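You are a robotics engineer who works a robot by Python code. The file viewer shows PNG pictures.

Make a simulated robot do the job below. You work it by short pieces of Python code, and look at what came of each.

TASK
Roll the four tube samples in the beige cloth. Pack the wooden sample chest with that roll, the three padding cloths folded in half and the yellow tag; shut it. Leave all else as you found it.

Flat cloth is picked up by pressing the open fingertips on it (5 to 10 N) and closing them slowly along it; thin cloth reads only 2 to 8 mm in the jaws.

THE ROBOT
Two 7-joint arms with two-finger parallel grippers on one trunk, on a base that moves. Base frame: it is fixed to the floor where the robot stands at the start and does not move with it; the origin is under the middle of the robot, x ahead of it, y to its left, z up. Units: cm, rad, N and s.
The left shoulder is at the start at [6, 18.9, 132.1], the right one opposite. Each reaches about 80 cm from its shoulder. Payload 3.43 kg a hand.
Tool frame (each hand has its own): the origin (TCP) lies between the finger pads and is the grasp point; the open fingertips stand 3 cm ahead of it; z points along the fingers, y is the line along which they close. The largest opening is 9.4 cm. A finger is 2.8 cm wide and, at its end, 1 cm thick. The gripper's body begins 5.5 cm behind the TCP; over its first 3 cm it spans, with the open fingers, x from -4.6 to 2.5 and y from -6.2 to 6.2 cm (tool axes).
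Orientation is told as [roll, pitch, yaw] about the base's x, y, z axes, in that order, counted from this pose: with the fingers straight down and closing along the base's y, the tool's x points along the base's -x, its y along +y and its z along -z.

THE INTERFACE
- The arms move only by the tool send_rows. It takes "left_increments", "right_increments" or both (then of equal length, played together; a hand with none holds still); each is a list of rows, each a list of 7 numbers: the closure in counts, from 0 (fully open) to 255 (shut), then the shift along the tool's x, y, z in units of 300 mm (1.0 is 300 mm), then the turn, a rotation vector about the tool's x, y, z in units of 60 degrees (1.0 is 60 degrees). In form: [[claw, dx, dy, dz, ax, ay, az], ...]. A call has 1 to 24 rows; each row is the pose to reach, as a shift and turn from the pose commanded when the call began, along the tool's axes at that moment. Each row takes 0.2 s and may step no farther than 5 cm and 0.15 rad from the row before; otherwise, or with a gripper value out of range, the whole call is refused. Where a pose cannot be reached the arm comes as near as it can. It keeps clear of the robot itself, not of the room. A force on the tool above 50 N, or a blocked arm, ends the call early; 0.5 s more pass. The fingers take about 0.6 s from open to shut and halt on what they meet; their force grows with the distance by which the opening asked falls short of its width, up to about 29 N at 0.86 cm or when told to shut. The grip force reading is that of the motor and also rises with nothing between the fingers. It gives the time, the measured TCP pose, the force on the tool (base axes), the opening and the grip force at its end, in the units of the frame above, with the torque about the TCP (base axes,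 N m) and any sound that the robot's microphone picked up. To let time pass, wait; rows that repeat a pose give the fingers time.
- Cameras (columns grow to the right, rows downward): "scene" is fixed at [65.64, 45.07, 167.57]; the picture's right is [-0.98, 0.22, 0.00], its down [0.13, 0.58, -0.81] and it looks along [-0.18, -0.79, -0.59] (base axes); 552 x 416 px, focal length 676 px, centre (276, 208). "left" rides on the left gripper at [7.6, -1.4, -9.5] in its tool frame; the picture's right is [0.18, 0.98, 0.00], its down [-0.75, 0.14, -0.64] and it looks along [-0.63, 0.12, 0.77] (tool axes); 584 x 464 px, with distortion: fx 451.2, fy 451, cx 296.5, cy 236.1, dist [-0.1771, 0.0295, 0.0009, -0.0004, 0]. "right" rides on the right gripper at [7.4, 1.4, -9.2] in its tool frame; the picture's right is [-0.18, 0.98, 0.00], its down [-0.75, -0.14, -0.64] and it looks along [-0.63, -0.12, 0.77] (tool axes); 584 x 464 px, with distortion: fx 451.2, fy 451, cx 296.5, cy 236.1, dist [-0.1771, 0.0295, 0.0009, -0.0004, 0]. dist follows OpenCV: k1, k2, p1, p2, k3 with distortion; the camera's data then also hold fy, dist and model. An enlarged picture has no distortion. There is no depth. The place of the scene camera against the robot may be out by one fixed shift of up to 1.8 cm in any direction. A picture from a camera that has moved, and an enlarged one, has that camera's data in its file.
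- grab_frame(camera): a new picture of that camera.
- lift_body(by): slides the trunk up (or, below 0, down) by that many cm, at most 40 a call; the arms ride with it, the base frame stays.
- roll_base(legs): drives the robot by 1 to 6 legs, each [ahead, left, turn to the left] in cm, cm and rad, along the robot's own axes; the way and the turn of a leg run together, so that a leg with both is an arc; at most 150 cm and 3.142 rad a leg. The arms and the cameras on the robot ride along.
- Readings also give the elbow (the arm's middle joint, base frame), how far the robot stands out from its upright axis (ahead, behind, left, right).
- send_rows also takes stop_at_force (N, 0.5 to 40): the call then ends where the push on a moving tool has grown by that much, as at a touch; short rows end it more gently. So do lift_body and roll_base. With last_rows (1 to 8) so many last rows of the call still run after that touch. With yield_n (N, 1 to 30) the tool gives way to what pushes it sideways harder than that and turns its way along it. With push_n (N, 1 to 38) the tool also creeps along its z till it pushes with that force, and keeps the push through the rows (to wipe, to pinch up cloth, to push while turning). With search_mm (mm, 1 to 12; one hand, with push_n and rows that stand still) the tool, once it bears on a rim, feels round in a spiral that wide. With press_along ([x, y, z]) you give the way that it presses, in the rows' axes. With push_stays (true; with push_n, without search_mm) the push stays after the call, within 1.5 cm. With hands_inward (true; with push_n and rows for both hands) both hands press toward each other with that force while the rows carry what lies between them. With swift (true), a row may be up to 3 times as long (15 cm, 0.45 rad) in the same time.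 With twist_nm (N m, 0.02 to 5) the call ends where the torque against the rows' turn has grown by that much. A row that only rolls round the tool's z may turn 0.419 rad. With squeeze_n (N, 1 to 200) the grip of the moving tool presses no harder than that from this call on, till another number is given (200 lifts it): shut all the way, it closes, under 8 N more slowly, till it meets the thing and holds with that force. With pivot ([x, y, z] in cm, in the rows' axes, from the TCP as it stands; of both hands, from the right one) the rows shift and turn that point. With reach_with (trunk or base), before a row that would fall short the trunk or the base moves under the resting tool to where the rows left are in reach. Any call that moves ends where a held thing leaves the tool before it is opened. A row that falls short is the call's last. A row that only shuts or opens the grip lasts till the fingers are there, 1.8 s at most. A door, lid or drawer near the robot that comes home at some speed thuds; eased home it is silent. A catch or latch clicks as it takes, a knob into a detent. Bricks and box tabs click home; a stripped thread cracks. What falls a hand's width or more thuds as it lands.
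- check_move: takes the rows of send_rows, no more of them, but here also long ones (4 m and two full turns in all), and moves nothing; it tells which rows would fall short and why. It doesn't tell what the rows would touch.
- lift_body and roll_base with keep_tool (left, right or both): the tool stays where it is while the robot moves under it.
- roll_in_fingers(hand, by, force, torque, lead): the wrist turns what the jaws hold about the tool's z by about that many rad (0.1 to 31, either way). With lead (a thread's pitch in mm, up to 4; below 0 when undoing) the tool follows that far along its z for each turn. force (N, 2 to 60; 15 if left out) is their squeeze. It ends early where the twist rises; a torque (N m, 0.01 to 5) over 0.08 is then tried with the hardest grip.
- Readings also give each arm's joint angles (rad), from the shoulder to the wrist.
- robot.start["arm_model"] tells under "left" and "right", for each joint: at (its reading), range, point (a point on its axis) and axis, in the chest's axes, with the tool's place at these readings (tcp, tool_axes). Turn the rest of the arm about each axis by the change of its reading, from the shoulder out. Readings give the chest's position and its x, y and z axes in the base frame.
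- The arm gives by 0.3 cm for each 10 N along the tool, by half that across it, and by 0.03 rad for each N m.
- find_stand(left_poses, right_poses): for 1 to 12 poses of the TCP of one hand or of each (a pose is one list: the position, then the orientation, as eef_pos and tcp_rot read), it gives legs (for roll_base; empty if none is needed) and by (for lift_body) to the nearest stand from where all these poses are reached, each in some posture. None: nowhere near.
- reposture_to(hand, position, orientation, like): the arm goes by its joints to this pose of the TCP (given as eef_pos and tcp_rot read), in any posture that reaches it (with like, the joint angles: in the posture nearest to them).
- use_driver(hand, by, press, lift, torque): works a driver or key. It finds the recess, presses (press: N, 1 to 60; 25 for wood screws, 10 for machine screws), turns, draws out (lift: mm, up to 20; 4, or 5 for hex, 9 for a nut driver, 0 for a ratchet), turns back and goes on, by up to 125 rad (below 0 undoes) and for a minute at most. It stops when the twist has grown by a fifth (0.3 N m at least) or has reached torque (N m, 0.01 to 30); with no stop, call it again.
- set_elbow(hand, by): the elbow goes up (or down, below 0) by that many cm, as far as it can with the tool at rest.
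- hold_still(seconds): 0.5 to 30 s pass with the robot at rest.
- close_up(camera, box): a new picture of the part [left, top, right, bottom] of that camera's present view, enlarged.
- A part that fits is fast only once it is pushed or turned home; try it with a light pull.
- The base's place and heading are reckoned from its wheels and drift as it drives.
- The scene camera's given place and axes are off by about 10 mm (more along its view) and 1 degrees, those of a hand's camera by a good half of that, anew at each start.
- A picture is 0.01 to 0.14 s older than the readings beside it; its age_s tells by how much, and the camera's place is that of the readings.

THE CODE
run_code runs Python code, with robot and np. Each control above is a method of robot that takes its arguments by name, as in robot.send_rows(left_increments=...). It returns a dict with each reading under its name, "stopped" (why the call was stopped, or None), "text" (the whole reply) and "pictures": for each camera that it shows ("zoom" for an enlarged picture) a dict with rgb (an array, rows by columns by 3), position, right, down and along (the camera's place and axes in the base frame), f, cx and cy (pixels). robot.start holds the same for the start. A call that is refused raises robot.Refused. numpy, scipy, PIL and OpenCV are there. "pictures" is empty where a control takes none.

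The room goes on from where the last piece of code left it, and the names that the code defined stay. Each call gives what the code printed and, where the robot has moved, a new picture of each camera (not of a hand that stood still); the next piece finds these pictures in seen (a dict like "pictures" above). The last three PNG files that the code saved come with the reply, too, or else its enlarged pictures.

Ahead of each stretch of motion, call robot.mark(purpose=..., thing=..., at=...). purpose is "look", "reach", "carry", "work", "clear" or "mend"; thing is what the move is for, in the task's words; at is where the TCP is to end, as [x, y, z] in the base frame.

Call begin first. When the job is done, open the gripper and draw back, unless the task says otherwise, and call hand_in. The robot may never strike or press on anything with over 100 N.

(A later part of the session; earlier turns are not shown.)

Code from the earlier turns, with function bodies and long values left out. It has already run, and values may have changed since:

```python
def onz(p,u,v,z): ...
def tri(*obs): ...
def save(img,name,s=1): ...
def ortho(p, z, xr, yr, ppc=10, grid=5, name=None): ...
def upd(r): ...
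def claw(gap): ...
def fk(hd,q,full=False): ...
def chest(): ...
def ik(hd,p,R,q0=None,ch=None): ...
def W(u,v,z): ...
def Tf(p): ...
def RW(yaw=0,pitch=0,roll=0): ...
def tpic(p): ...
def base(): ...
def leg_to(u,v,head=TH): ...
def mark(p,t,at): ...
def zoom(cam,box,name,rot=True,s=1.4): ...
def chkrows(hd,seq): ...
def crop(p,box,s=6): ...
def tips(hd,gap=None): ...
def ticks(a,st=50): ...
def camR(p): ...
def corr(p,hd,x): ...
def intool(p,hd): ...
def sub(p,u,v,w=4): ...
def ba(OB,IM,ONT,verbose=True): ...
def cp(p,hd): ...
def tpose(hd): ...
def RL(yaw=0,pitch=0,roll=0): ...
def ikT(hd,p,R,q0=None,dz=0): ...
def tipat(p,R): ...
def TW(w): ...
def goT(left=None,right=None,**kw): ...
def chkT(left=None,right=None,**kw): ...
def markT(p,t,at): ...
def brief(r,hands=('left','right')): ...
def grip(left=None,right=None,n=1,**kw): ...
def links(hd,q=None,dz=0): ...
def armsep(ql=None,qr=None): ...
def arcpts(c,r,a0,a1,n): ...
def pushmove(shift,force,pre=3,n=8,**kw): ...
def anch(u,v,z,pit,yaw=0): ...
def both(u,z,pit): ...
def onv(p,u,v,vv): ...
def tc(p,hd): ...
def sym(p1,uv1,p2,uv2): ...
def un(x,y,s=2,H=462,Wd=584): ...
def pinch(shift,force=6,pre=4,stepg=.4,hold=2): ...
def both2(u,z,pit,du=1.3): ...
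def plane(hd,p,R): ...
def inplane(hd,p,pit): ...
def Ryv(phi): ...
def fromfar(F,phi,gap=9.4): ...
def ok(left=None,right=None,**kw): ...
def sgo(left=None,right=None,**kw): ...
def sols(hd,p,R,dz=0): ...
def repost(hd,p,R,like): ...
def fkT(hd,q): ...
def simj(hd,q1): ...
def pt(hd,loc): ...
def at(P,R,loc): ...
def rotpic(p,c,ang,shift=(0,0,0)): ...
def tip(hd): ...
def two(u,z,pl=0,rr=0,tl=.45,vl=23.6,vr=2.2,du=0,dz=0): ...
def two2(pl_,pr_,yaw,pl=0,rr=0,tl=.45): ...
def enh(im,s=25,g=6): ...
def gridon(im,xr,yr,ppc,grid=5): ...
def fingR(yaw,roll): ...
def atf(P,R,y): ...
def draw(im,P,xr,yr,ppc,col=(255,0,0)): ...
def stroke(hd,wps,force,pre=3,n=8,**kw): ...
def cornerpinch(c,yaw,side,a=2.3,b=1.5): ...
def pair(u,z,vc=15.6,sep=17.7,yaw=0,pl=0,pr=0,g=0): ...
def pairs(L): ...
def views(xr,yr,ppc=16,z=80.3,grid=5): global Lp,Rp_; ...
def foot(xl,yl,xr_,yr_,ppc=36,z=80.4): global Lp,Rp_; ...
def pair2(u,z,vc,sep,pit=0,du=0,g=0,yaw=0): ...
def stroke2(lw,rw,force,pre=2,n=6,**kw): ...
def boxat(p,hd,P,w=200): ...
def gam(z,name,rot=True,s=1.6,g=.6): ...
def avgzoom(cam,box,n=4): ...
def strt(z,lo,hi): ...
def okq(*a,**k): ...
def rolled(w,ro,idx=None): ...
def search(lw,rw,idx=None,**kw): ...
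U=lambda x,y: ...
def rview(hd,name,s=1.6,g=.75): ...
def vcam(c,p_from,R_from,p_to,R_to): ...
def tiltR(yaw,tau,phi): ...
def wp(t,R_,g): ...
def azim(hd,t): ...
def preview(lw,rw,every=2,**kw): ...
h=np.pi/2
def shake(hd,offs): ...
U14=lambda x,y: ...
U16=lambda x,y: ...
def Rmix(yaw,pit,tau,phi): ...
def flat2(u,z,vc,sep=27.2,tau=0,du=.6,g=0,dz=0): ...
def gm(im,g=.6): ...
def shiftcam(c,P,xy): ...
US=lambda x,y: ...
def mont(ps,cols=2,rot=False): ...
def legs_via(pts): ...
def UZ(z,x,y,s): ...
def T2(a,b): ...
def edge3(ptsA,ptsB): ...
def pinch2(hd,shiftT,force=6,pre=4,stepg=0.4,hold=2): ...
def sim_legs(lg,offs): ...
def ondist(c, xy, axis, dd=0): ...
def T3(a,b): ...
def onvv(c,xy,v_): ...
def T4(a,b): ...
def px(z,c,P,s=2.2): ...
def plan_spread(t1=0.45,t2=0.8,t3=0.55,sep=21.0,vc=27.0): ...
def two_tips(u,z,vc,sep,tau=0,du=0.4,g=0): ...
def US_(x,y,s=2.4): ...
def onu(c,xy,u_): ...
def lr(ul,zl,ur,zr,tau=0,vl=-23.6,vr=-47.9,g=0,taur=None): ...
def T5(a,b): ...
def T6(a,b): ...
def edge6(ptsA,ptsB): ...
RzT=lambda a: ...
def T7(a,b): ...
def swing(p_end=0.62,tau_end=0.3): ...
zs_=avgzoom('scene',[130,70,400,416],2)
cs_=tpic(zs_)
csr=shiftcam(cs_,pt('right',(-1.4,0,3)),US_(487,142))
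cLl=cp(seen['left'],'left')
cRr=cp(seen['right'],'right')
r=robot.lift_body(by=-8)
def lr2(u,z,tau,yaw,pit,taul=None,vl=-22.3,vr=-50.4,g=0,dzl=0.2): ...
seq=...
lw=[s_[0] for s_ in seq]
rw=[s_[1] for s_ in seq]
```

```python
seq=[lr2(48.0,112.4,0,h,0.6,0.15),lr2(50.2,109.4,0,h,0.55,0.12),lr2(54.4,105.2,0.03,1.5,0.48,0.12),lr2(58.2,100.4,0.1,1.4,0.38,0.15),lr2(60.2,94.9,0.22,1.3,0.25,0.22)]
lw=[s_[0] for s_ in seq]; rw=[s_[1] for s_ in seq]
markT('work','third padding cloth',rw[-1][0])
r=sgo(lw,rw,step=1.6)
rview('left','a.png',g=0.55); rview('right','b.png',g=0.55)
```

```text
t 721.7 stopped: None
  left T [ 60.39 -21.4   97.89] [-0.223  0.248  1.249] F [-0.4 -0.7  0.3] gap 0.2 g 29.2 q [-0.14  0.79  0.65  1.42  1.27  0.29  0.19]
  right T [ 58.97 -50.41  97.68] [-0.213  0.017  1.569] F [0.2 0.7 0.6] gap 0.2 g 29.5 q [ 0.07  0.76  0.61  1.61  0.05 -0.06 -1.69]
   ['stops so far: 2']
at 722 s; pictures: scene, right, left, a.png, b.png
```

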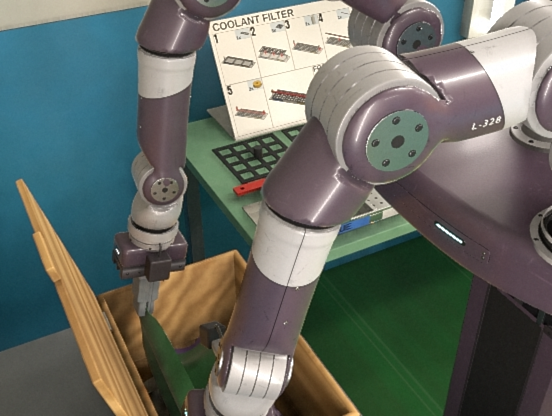

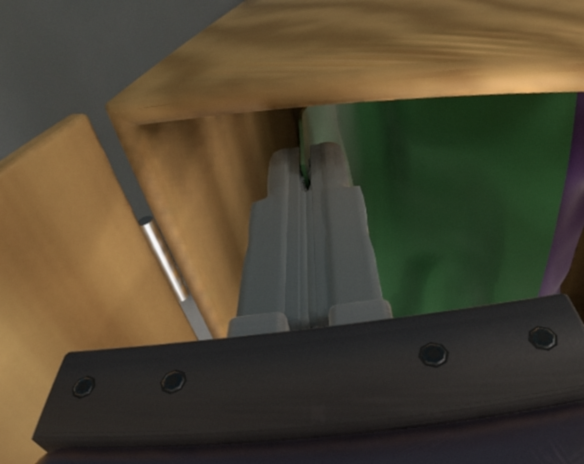

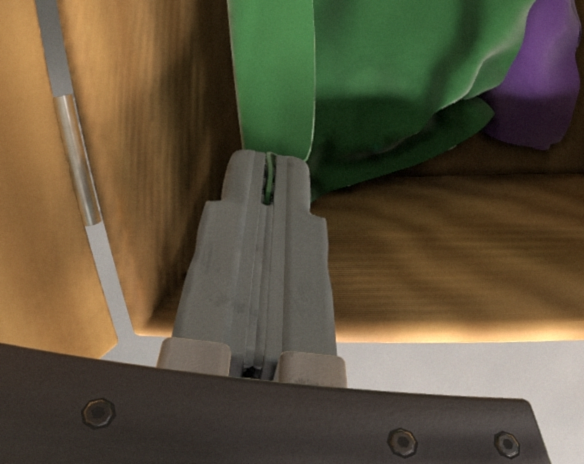

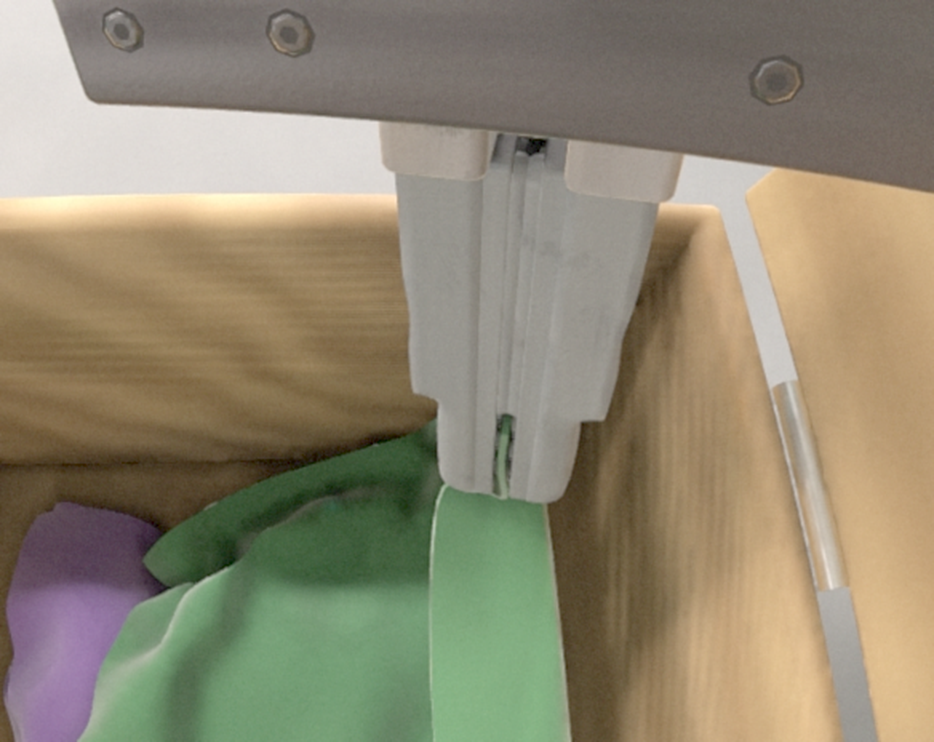

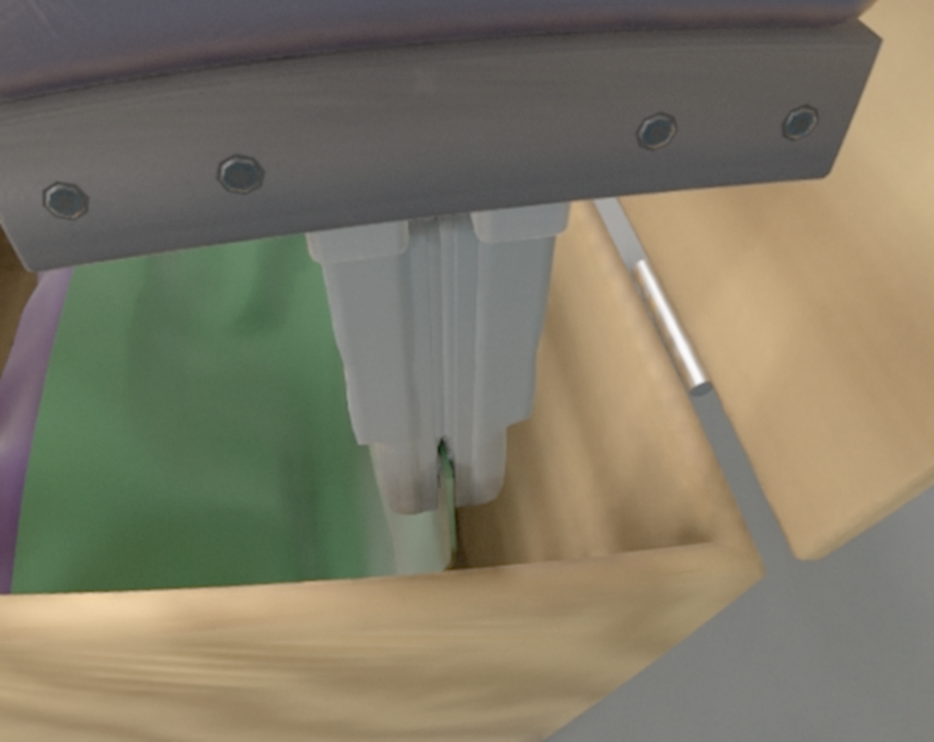

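```python
cLl=cp(seen['left'],'left'); cRr=cp(seen['right'],'right')
for zz in (85.5,86.5):
    print(zz,'R',[np.round(onz(cRr,*xy,zz),1) for xy in [(577,100),(565,190),(543,290)]])
    print(zz,'L',[np.round(onz(cLl,*xy,zz),1) for xy in [(493,112),(500,83),(522,42),(533,3),(400,175),(330,193)]])
seq=[lr2(56.8,94.6,0.12,1.0,0.15,0.1),lr2(52.6,92.4,0.03,0.6,0.06,0.02),lr2(49.8,89.7,0,0.3,0.0,0,dzl=0.0)]
lw=[s_[0] for s_ in seq]; rw=[s_[1] for s_ in seq]
preview(lw,rw,step=1.4,ang=0.1,every=2)
```

```text
85.5 R [array([ 47.7, -48.7,  85.5]), array([ 47.5, -43.2,  85.5]), array([ 47.4, -34.9,  85.5])]
85.5 L [array([ 51.3, -23.1,  85.5]), array([ 51. , -24.5,  85.5]), array([ 50. , -26.5,  85.5]), array([ 49.5, -28.3,  85.5]), array([ 56. , -20. ,  85.5]), array([ 59.7, -19.1,  85.5])]
86.5 R [array([ 48.1, -49.1,  86.5]), array([ 47.9, -43.9,  86.5]), array([ 47.8, -36. ,  86.5])]
86.5 L [array([ 51.6, -23.3,  86.5]), array([ 51.3, -24.6,  86.5]), array([ 50.3, -26.5,  86.5]), array([ 49.8, -28.2,  86.5]), array([ 56. , -20.3,  86.5]), array([ 59.6, -19.4,  86.5])]
0 d 28.2 sep 29.0 [-0.16  0.82  0.6   1.46  1.2   0.28  0.23] [ 0.07  0.76  0.61  1.61  0.03 -0.04 -1.67]
2 d 28.1 sep 28.7 [-0.2   0.89  0.44  1.58  0.92  0.24  0.38] [ 0.08  0.75  0.62  1.64  0.01 -0.01 -1.66]
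4 d 28.1 sep 28.5 [-0.25  0.94  0.34  1.66  0.67  0.21  0.49] [ 0.08  0.74  0.66  1.64  0.03  0.01 -1.68]
6 d 28.1 sep 28.4 [-0.3   0.97  0.31  1.71  0.5   0.16  0.51] [ 0.09  0.76  0.69  1.64  0.04  0.01 -1.69]
8 d 28.1 sep 28.2 [-0.34  1.    0.32  1.74  0.39  0.09  0.47] [ 0.09  0.78  0.71  1.64 -0.02 -0.01 -1.65]
10 d 28.1 sep 28.1 [-0.38  1.    0.4   1.72  0.34  0.02  0.38] [ 0.1   0.81  0.73  1.64 -0.   -0.04 -1.66]
11 d 28.1 sep 28.1 [-0.39  1.    0.42  1.72  0.33 -0.    0.36] [ 0.1   0.82  0.73  1.64 -0.   -0.05 -1.66]
ok True
at 722 s; pictures: scene
```

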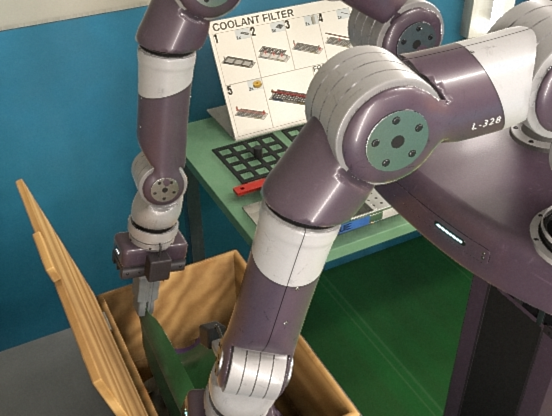

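```python
def lr3(ul,ur,z,tau,yaw,pit,taul,vl=-22.2,vr=-50.4,g=0,zl=None):
    a=np.array([ul,vl,z if zl is None else zl],float); c=np.array([ur,vr,z],float)
    return wp(a,Rmix(yaw,pit,taul,azim('left',a)),g), wp(c,tiltR(h,tau,azim('right',c)),g)
seq=[lr3(57.6,56.3,94.6,0.12,1.0,0.15,0.08),lr3(53.9,52.2,92.4,0.03,0.55,0.05,0),lr3(51.2,49.4,89.6,0,0.2,0,0)]
lw=[s_[0] for s_ in seq]; rw=[s_[1] for s_ in seq]
markT('work','third padding cloth',rw[-1][0])
r=sgo(lw,rw,step=1.4,ang=0.1)
rview('left','a.png',g=0.55); rview('right','b.png',g=0.55)
```

```text
t 725.1 stopped: None
  left T [ 51.13 -22.27  92.55] [-0.002 -0.     0.2  ] F [-0.1  0.3  0.5] gap 0.2 g 29.0 q [-0.38  1.03  0.38  1.72  0.17  0.01  0.41]
  right T [ 49.41 -50.44  92.64] [-0.005  0.005  1.573] F [-0.2  0.1  0.2] gap 0.2 g 28.4 q [ 0.09  0.89  0.61  1.72  0.06 -0.09 -1.73]
   ['stops so far: 2']
at 725 s; pictures: scene, right, left, a.png, b.png
```

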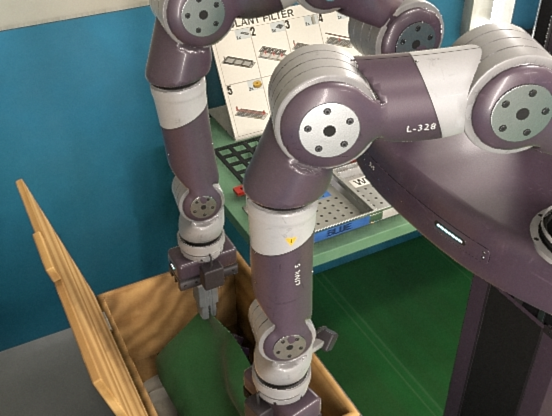

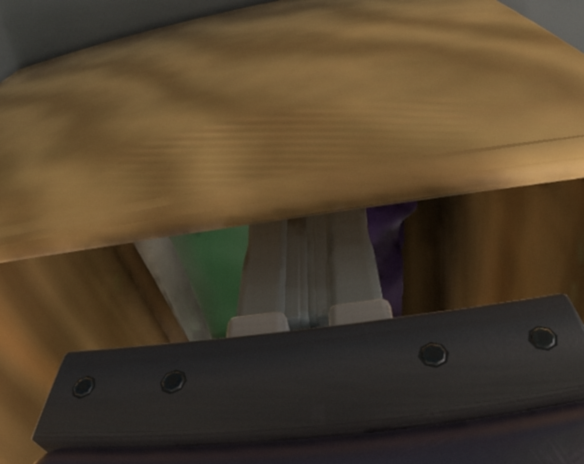

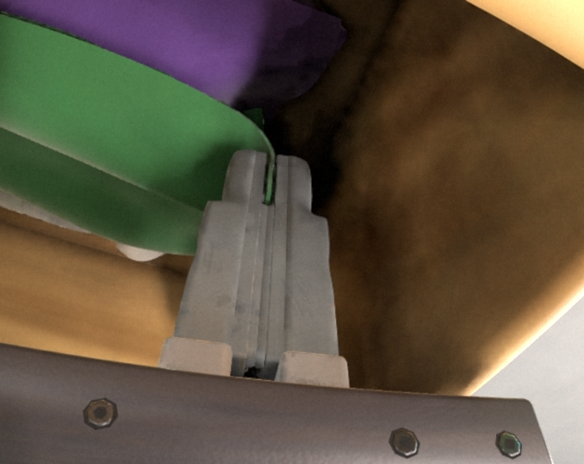

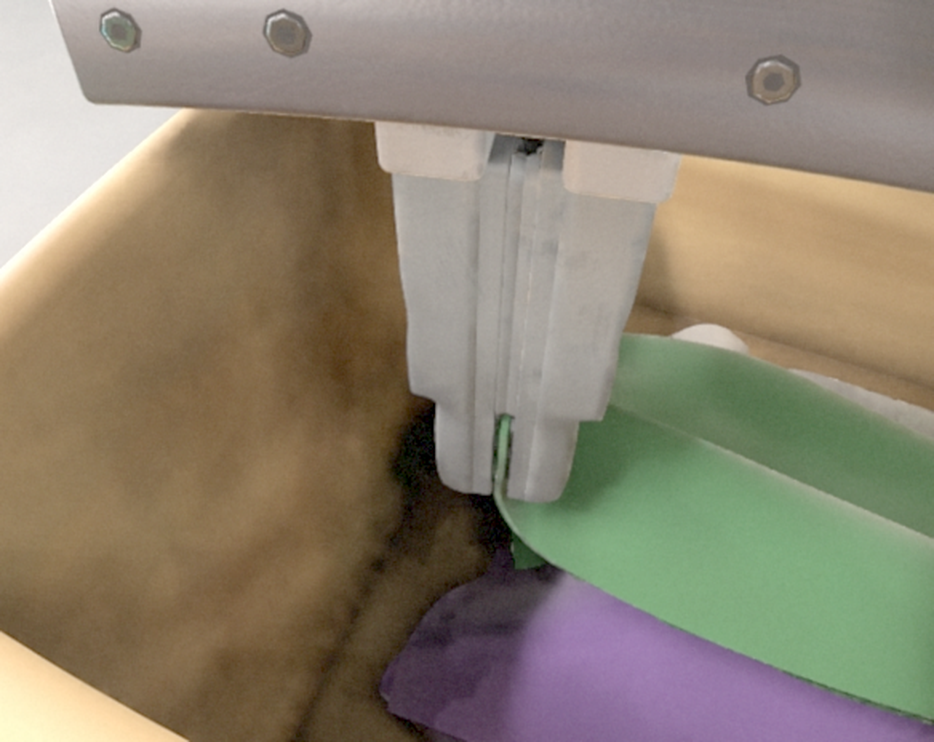

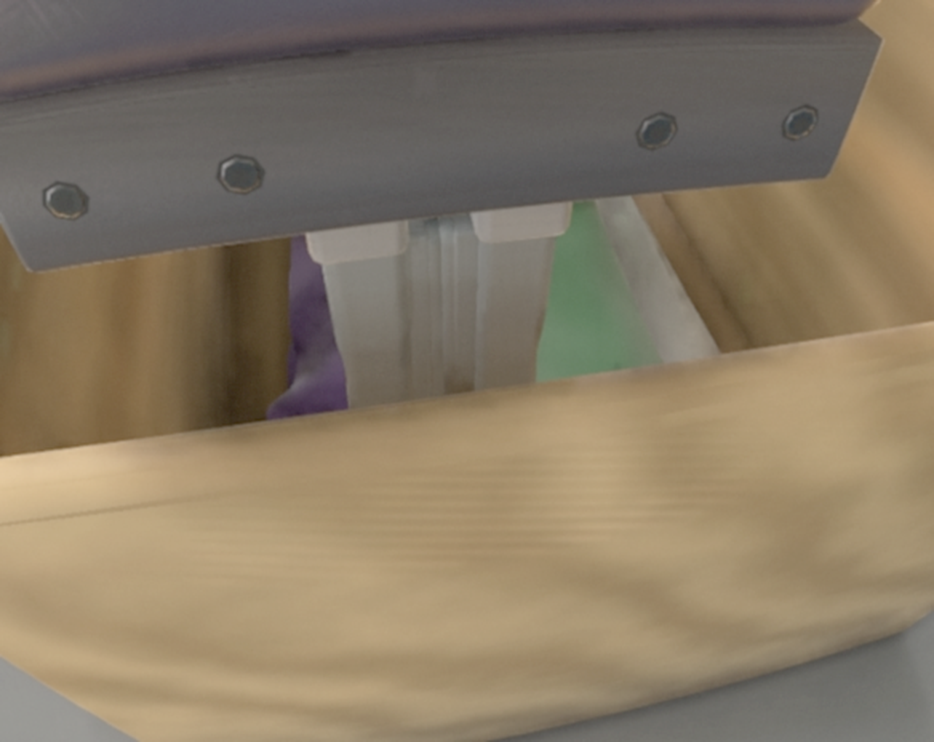

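```python
tl=tip('left'); tr=tip('right'); Rl_=RL(0.2); Rr_=RL(h)
markT('clear','third padding cloth',(47,-45,110))
lw=[wp(tl+[0,-0.1,0],Rl_,1.7)]; rw=[wp(tr,Rr_,2.6)]
r=sgo(lw,rw,n=3,hold=1)
lw=[wp(tl+[0,-0.1,5],Rl_,1.9),wp(tl+[-0.5,-0.5,11],RL(0.1),3),wp(np.array([47,-24,107.]),RL(-0.3,0.08),6)]
rw=[wp(tr+[0,0,5],Rr_,2.8),wp(tr+[-0.3,0.8,11],RL(1.4),3.5),wp(np.array([46,-46,107.]),RL(0.3,0.08),6)]
r=sgo(lw,rw,step=2.2)
rview('left','a.png',g=0.6); rview('right','b.png',g=0.6)
zs_=avgzoom('scene',[110,290,300,416],3); gam(zs_,'c.png',rot=False,s=2.2,g=0.6)
```

```text
t 726.0 stopped: None
  left T [ 51.18 -22.27  92.61] [-0.002  0.002  0.2  ] F [-0.1  0.1  0.4] gap 1.7 g 0.0 q [-0.38  1.04  0.36  1.73  0.16  0.01  0.41]
  right T [ 49.42 -50.57  92.63] [0.005 0.002 1.575] F [-0.2 -0.3  0.1] gap 2.58 g 0.0 q [ 0.1   0.89  0.61  1.72  0.03 -0.07 -1.7 ]
   ['stops so far: 2']
t 730.0 stopped: None
  left T [ 47.1  -24.1  109.89] [ 0.004  0.077 -0.303] F [-0.1  0.4  0.6] gap 6.09 g 0.1 q [-0.48  0.56  0.19  2.12  0.03  0.35  0.15]
  right T [ 46.17 -45.9  109.93] [0.005 0.075 0.295] F [-0.1 -0.2  0. ] gap 5.98 g 0.0 q [-0.07  0.32  0.5   2.11 -0.04  0.28 -0.18]
   ['stops so far: 2']
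at 730 s; pictures: scene, right, left, a.png, b.png, c.png
```

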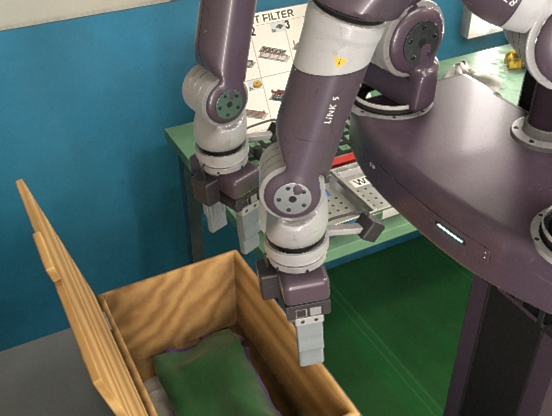

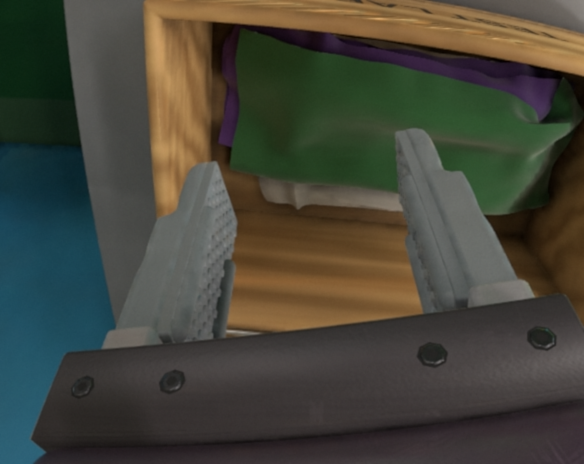

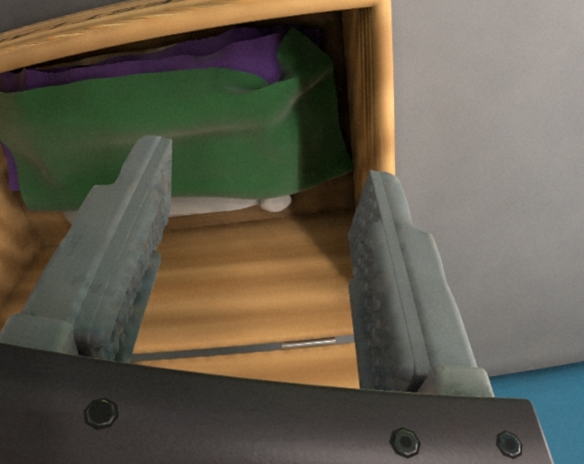

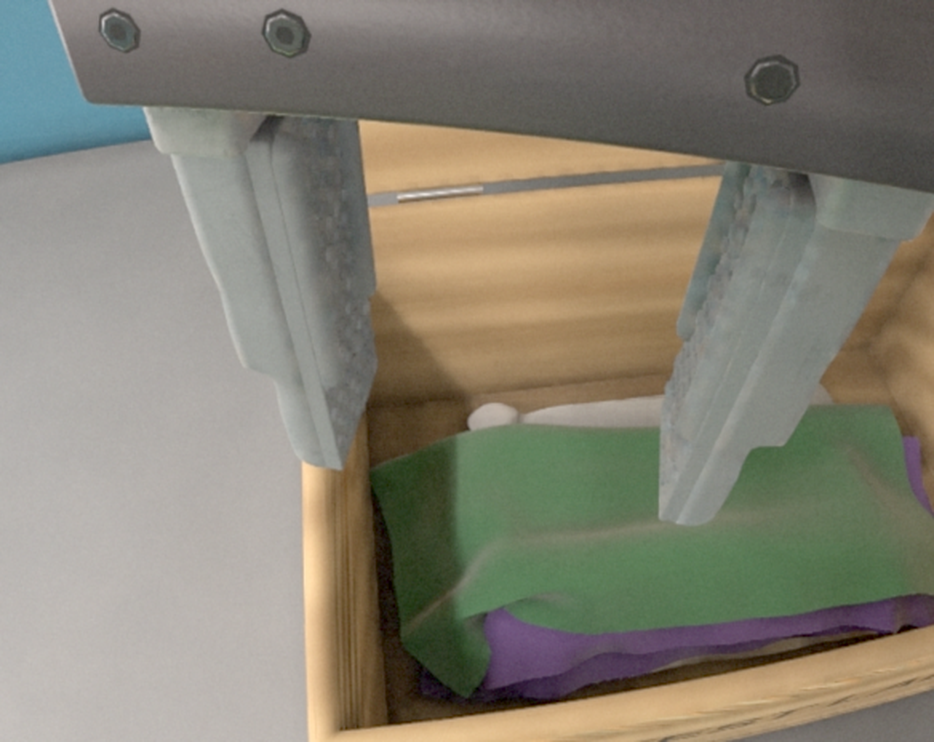

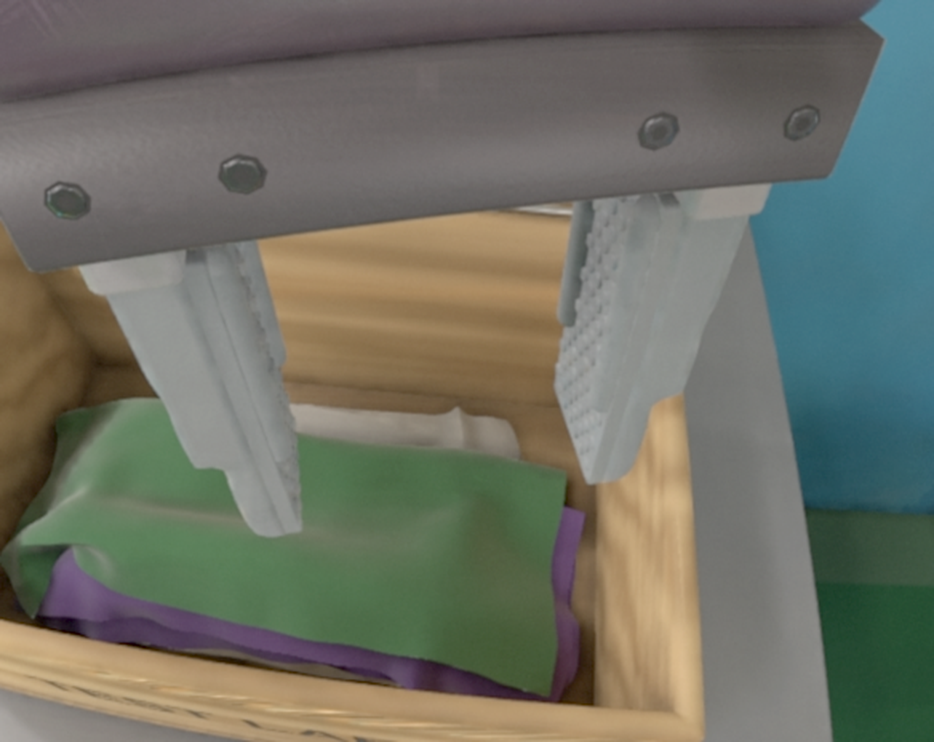

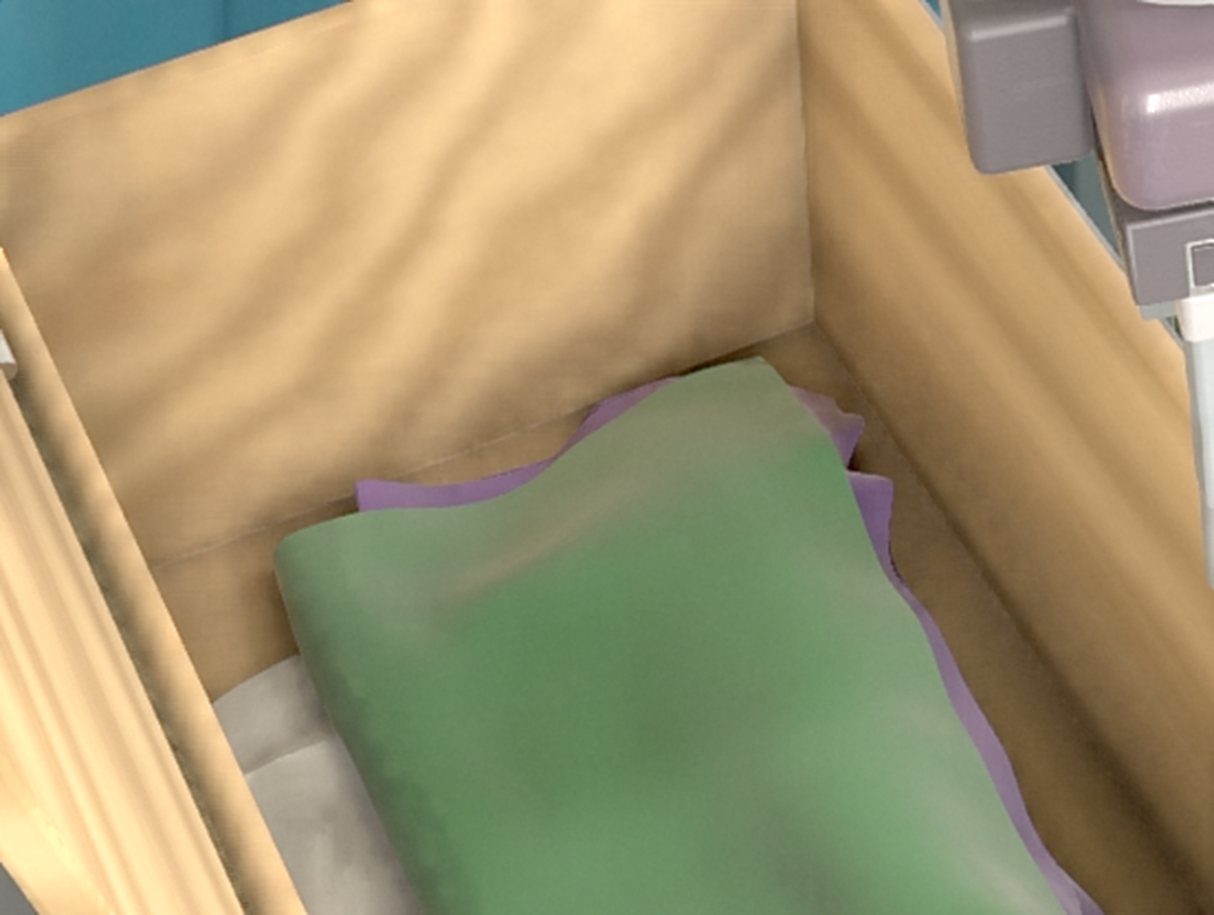

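```python
zN1=avgzoom('left',[180,0,400,220],4); cN1=cp(zN1,'left'); gam(zN1,'a.png',s=2,g=0.6)
zN2=avgzoom('right',[450,40,584,220],4); cN2=cp(zN2,'right'); gam(zN2,'b.png',s=2,g=0.6)
zN3=avgzoom('left',[0,0,584,464],2); cN3=cp(zN3,'left')
im=ortho(cN3,85.5,(40,66),(-56,-16),26,5); save(gm(im,0.6),'c.png',1)
```

```text
at 730 s; pictures: a.png, b.png, c.png
```

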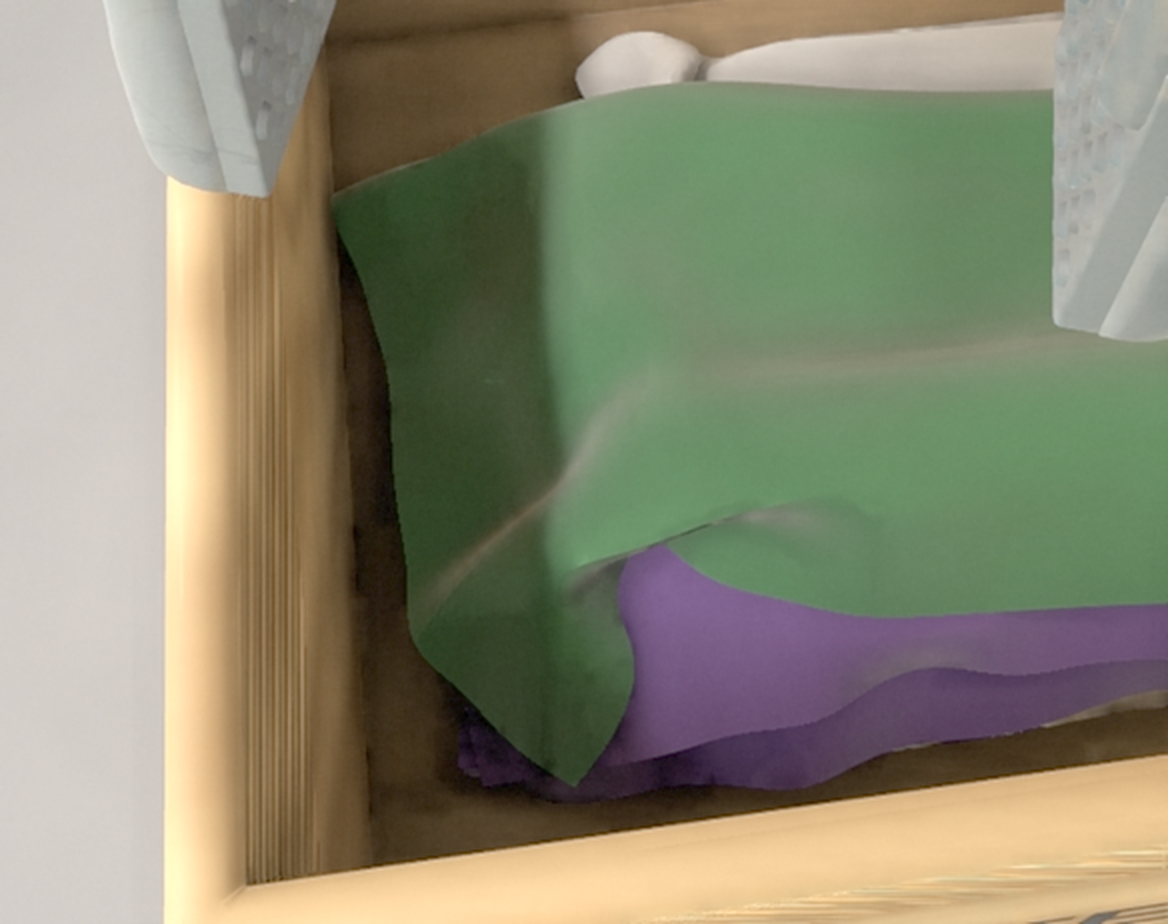

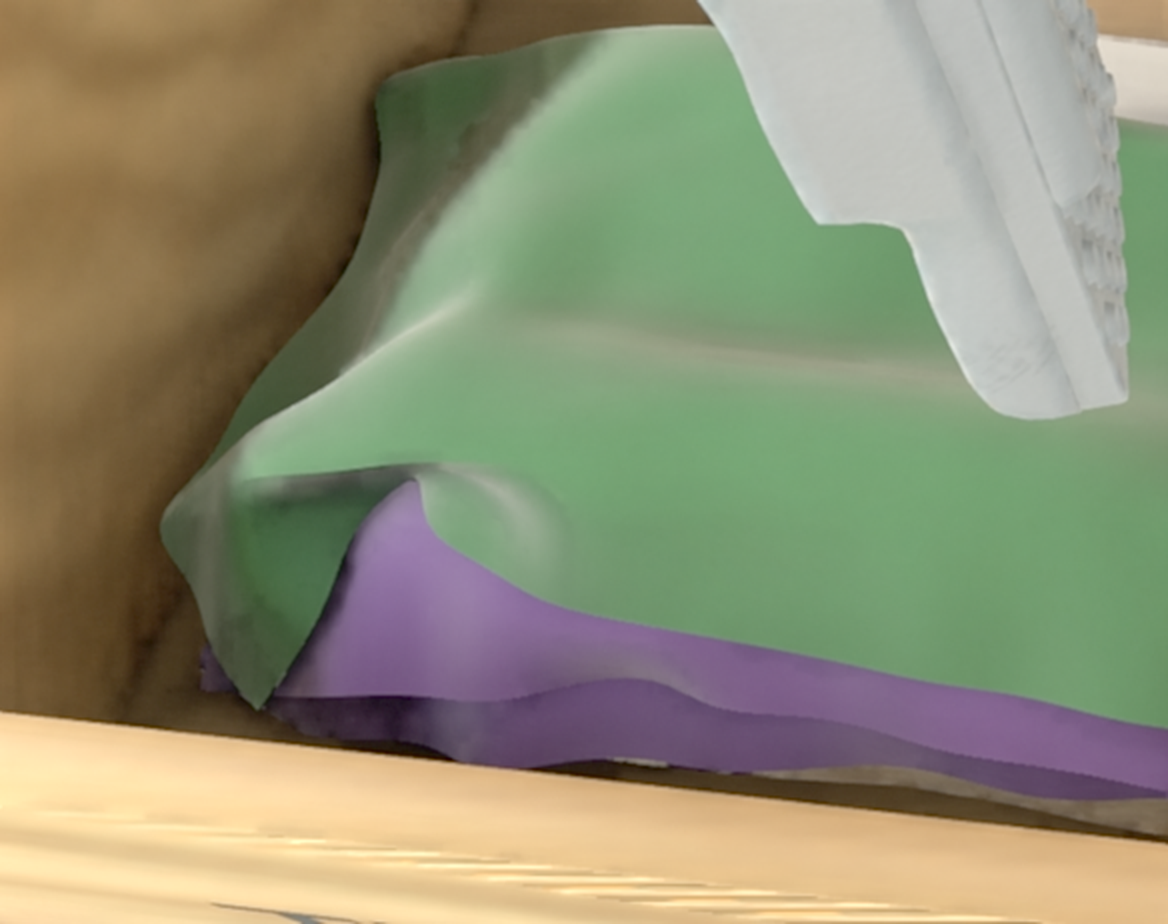

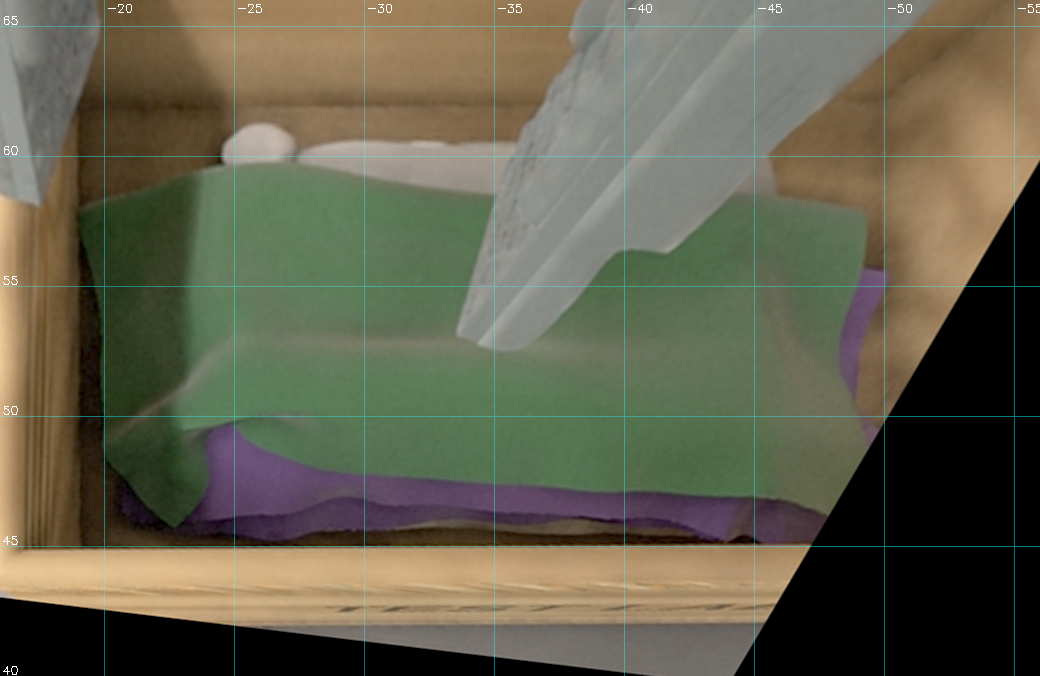

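```python
def T8(a,b): return tri((cN1,*UZ(zN1,*a,2)),(cN2,*UZ(zN2,*b,2)))
for nm,a,b in [('N',(575,785),(260,708)),('side kink',(412,640),(162,525)),('notch',(660,543),(415,478)),('foldL',(336,200),(380,85))]:
    print(nm,T8(a,b))
print('H ray',[np.round(onz(cLl,493,112,zz),1) for zz in (83,84,85,86)])
zN4=avgzoom('right',[200,10,400,200],4); gam(zN4,'a.png',s=2,g=0.6)
zN5=avgzoom('scene',[190,315,290,416],4); gam(zN5,'b.png',rot=False,s=2,g=0.6)
```

```text
N (array([ 45.899, -22.727,  83.043]), [0.26, 0.26])
side kink (array([ 48.648, -19.902,  83.974]), [0.29, 0.29])
notch (array([ 49.621, -24.864,  85.125]), [0.22, 0.22])
foldL (array([ 58.748, -18.803,  83.072]), [0.33, 0.33])
H ray [array([ 50.7, -22.8,  83. ]), array([ 51. , -22.9,  84. ]), array([ 51.2, -23.1,  85. ]), array([ 51.5, -23.2,  86. ])]
at 730 s; pictures: a.png, b.png
```

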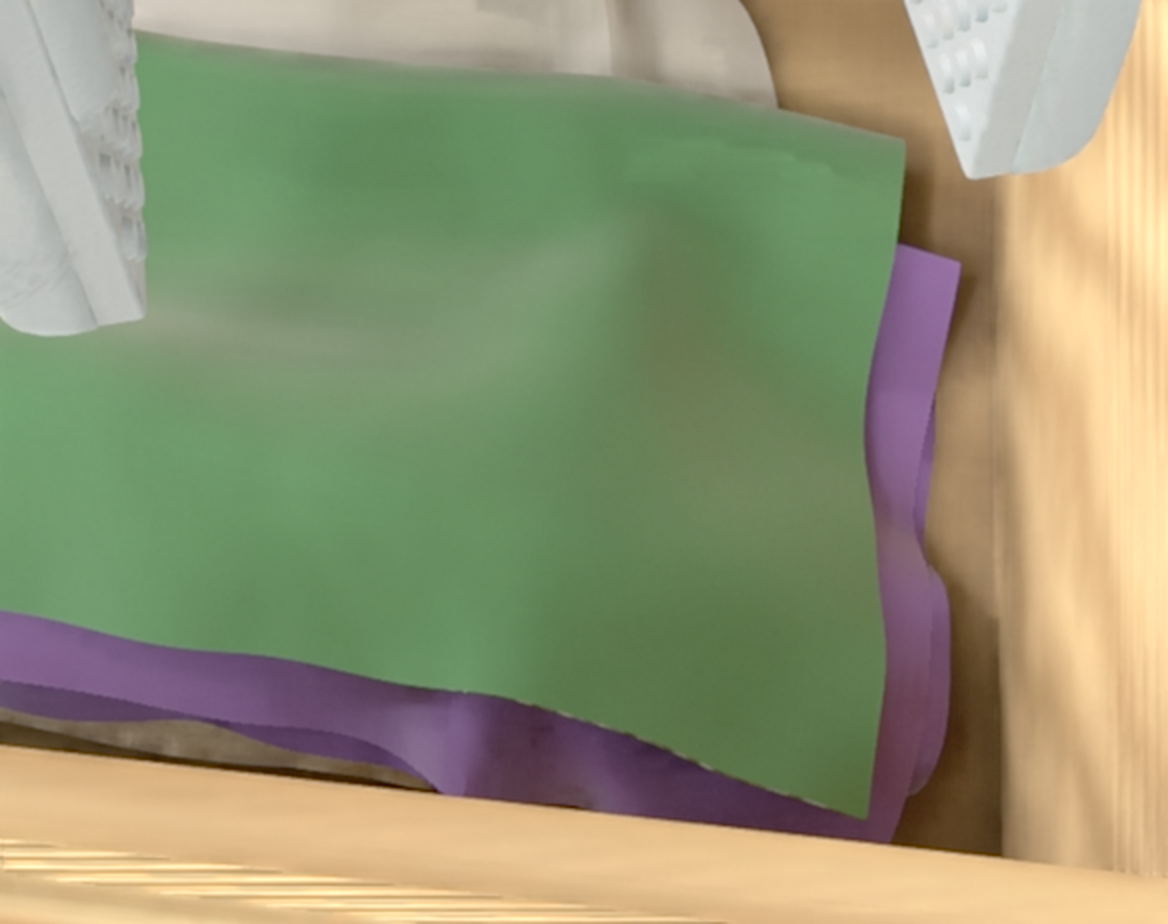

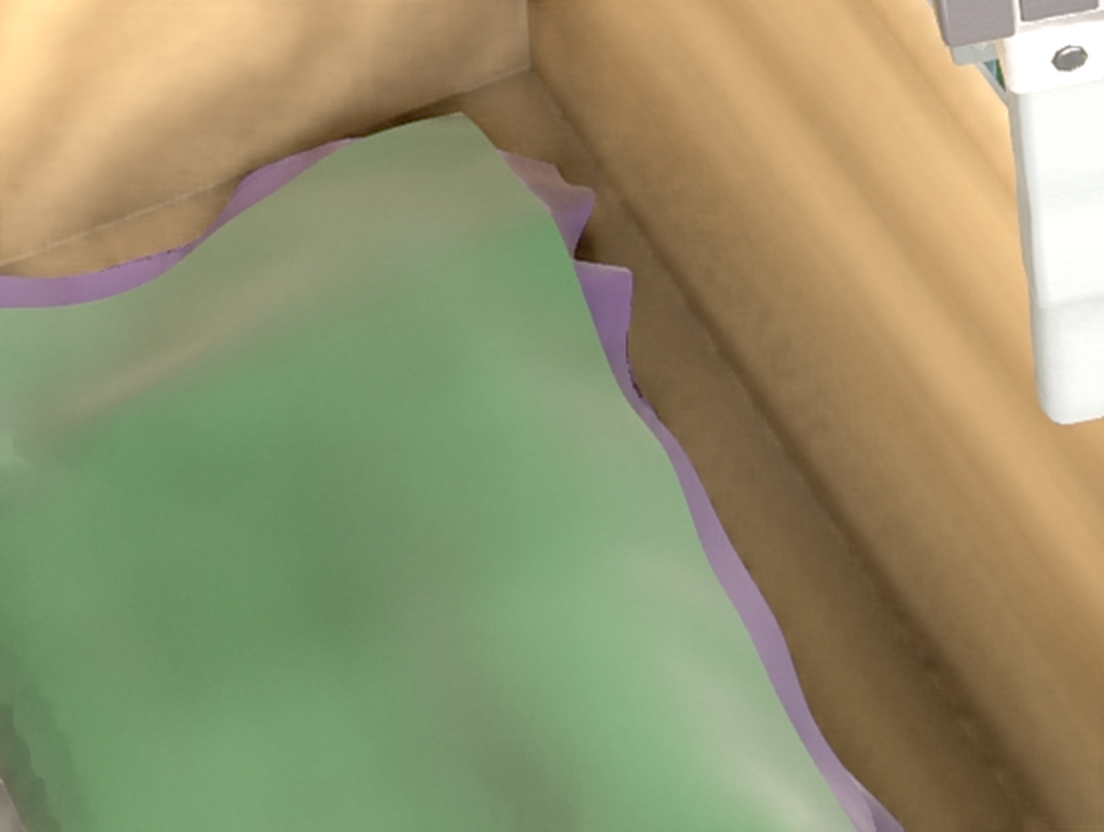

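```python
Rs=RL(-0.15,0.3)
lw=[wp(np.array([49.5,-27,99.]),RL(-0.2,0.22),1.5),wp(np.array([50.6,-28,91.]),Rs,0),wp(np.array([50.6,-28,87.6]),Rs,0)]
print(okq(lw,None))
markT('reach','third padding cloth, upper half',lw[-1][0])
r=sgo(lw,None,step=2.5)
rview('left','a.png',g=0.55)
zO1=avgzoom('right',[400,20,584,220],3); gam(zO1,'b.png',s=2,g=0.6)
```

```text
True
t 733.1 stopped: None
  left T [ 51.51 -28.13  90.54] [-0.     0.3   -0.146] F [-0.   0.3  0.5] gap 0.0 g 23.0 q [-0.47  1.3   0.16  1.4   0.17  0.57  0.16]
   ['stops so far: 2']
at 733 s; pictures: scene, left, a.png, b.png
```

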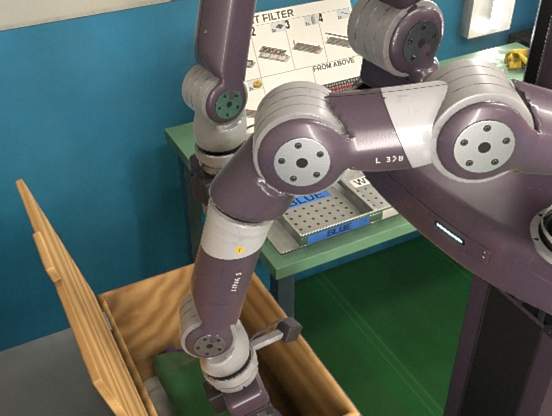

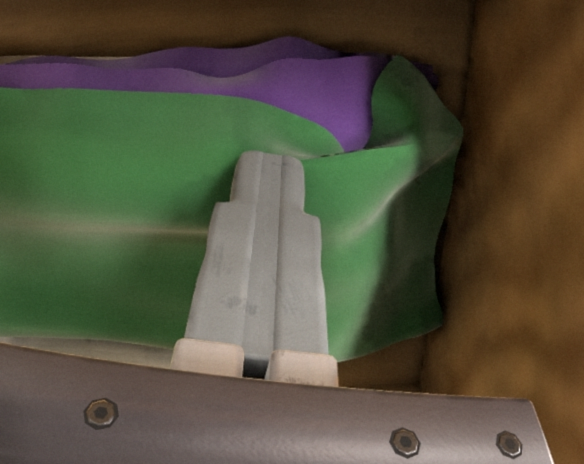

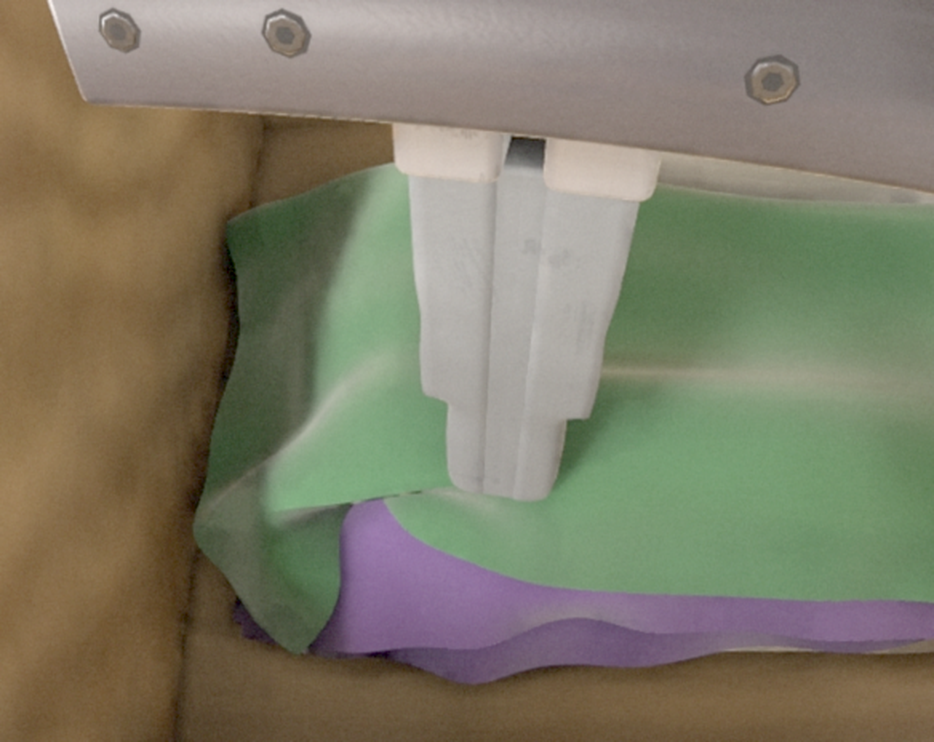

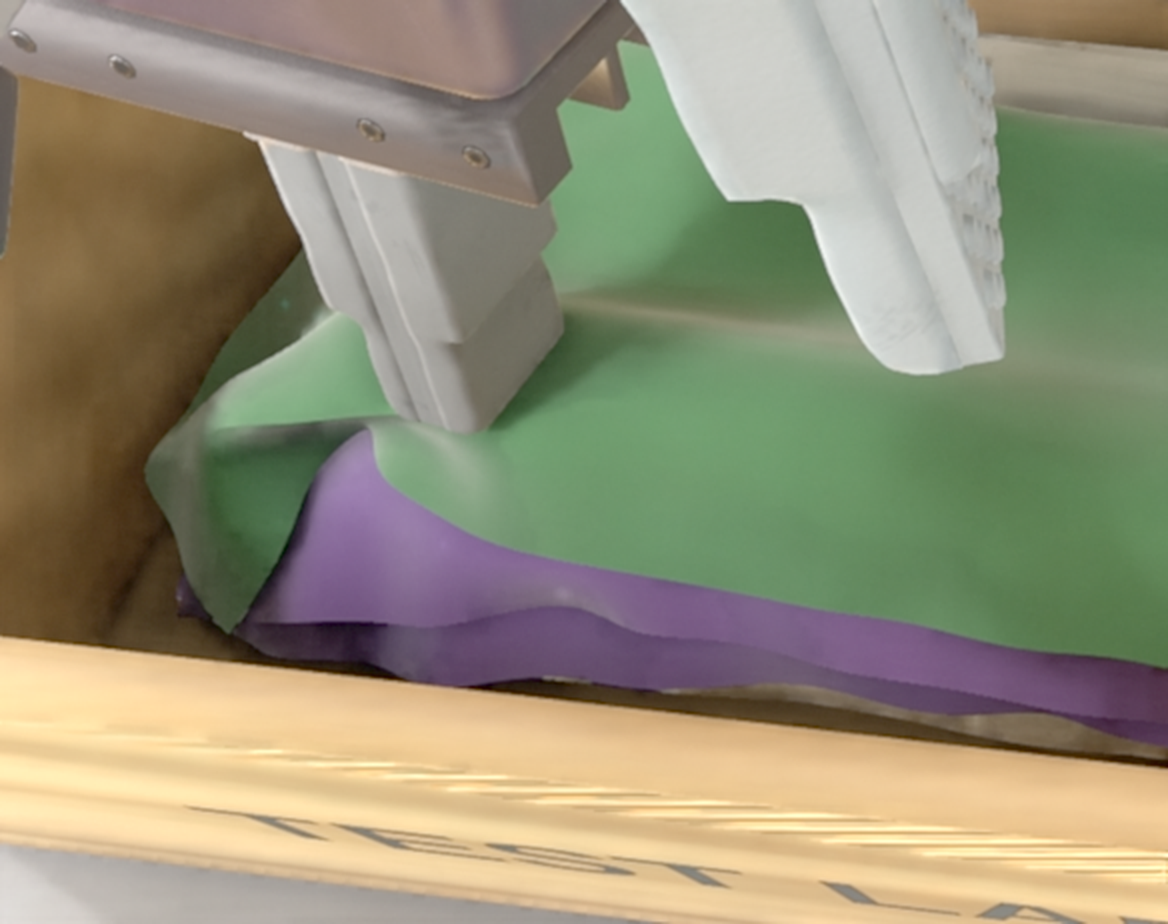

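```python
markT('work','third padding cloth, upper half',(53.5,-28,90))
lw=[wp(np.array([50.6,-28,86.85]),Rs,0),wp(np.array([51.3,-28,86.8]),Rs,0),wp(np.array([52.0,-28,86.85]),Rs,0)]
r=sgo(lw,None,step=0.35,hold=2)
rview('left','a.png',g=0.55)
zO2=avgzoom('right',[400,20,584,220],3); gam(zO2,'b.png',s=2,g=0.6)
```

```text
t 735.2 stopped: None
  left T [ 52.88 -28.16  89.79] [ 0.002  0.3   -0.155] F [-0.2 -0.   0.6] gap 0.0 g 22.2 q [-0.46  1.36  0.13  1.32  0.15  0.62  0.17]
   ['stops so far: 2']
at 735 s; pictures: scene, left, a.png, b.png
```

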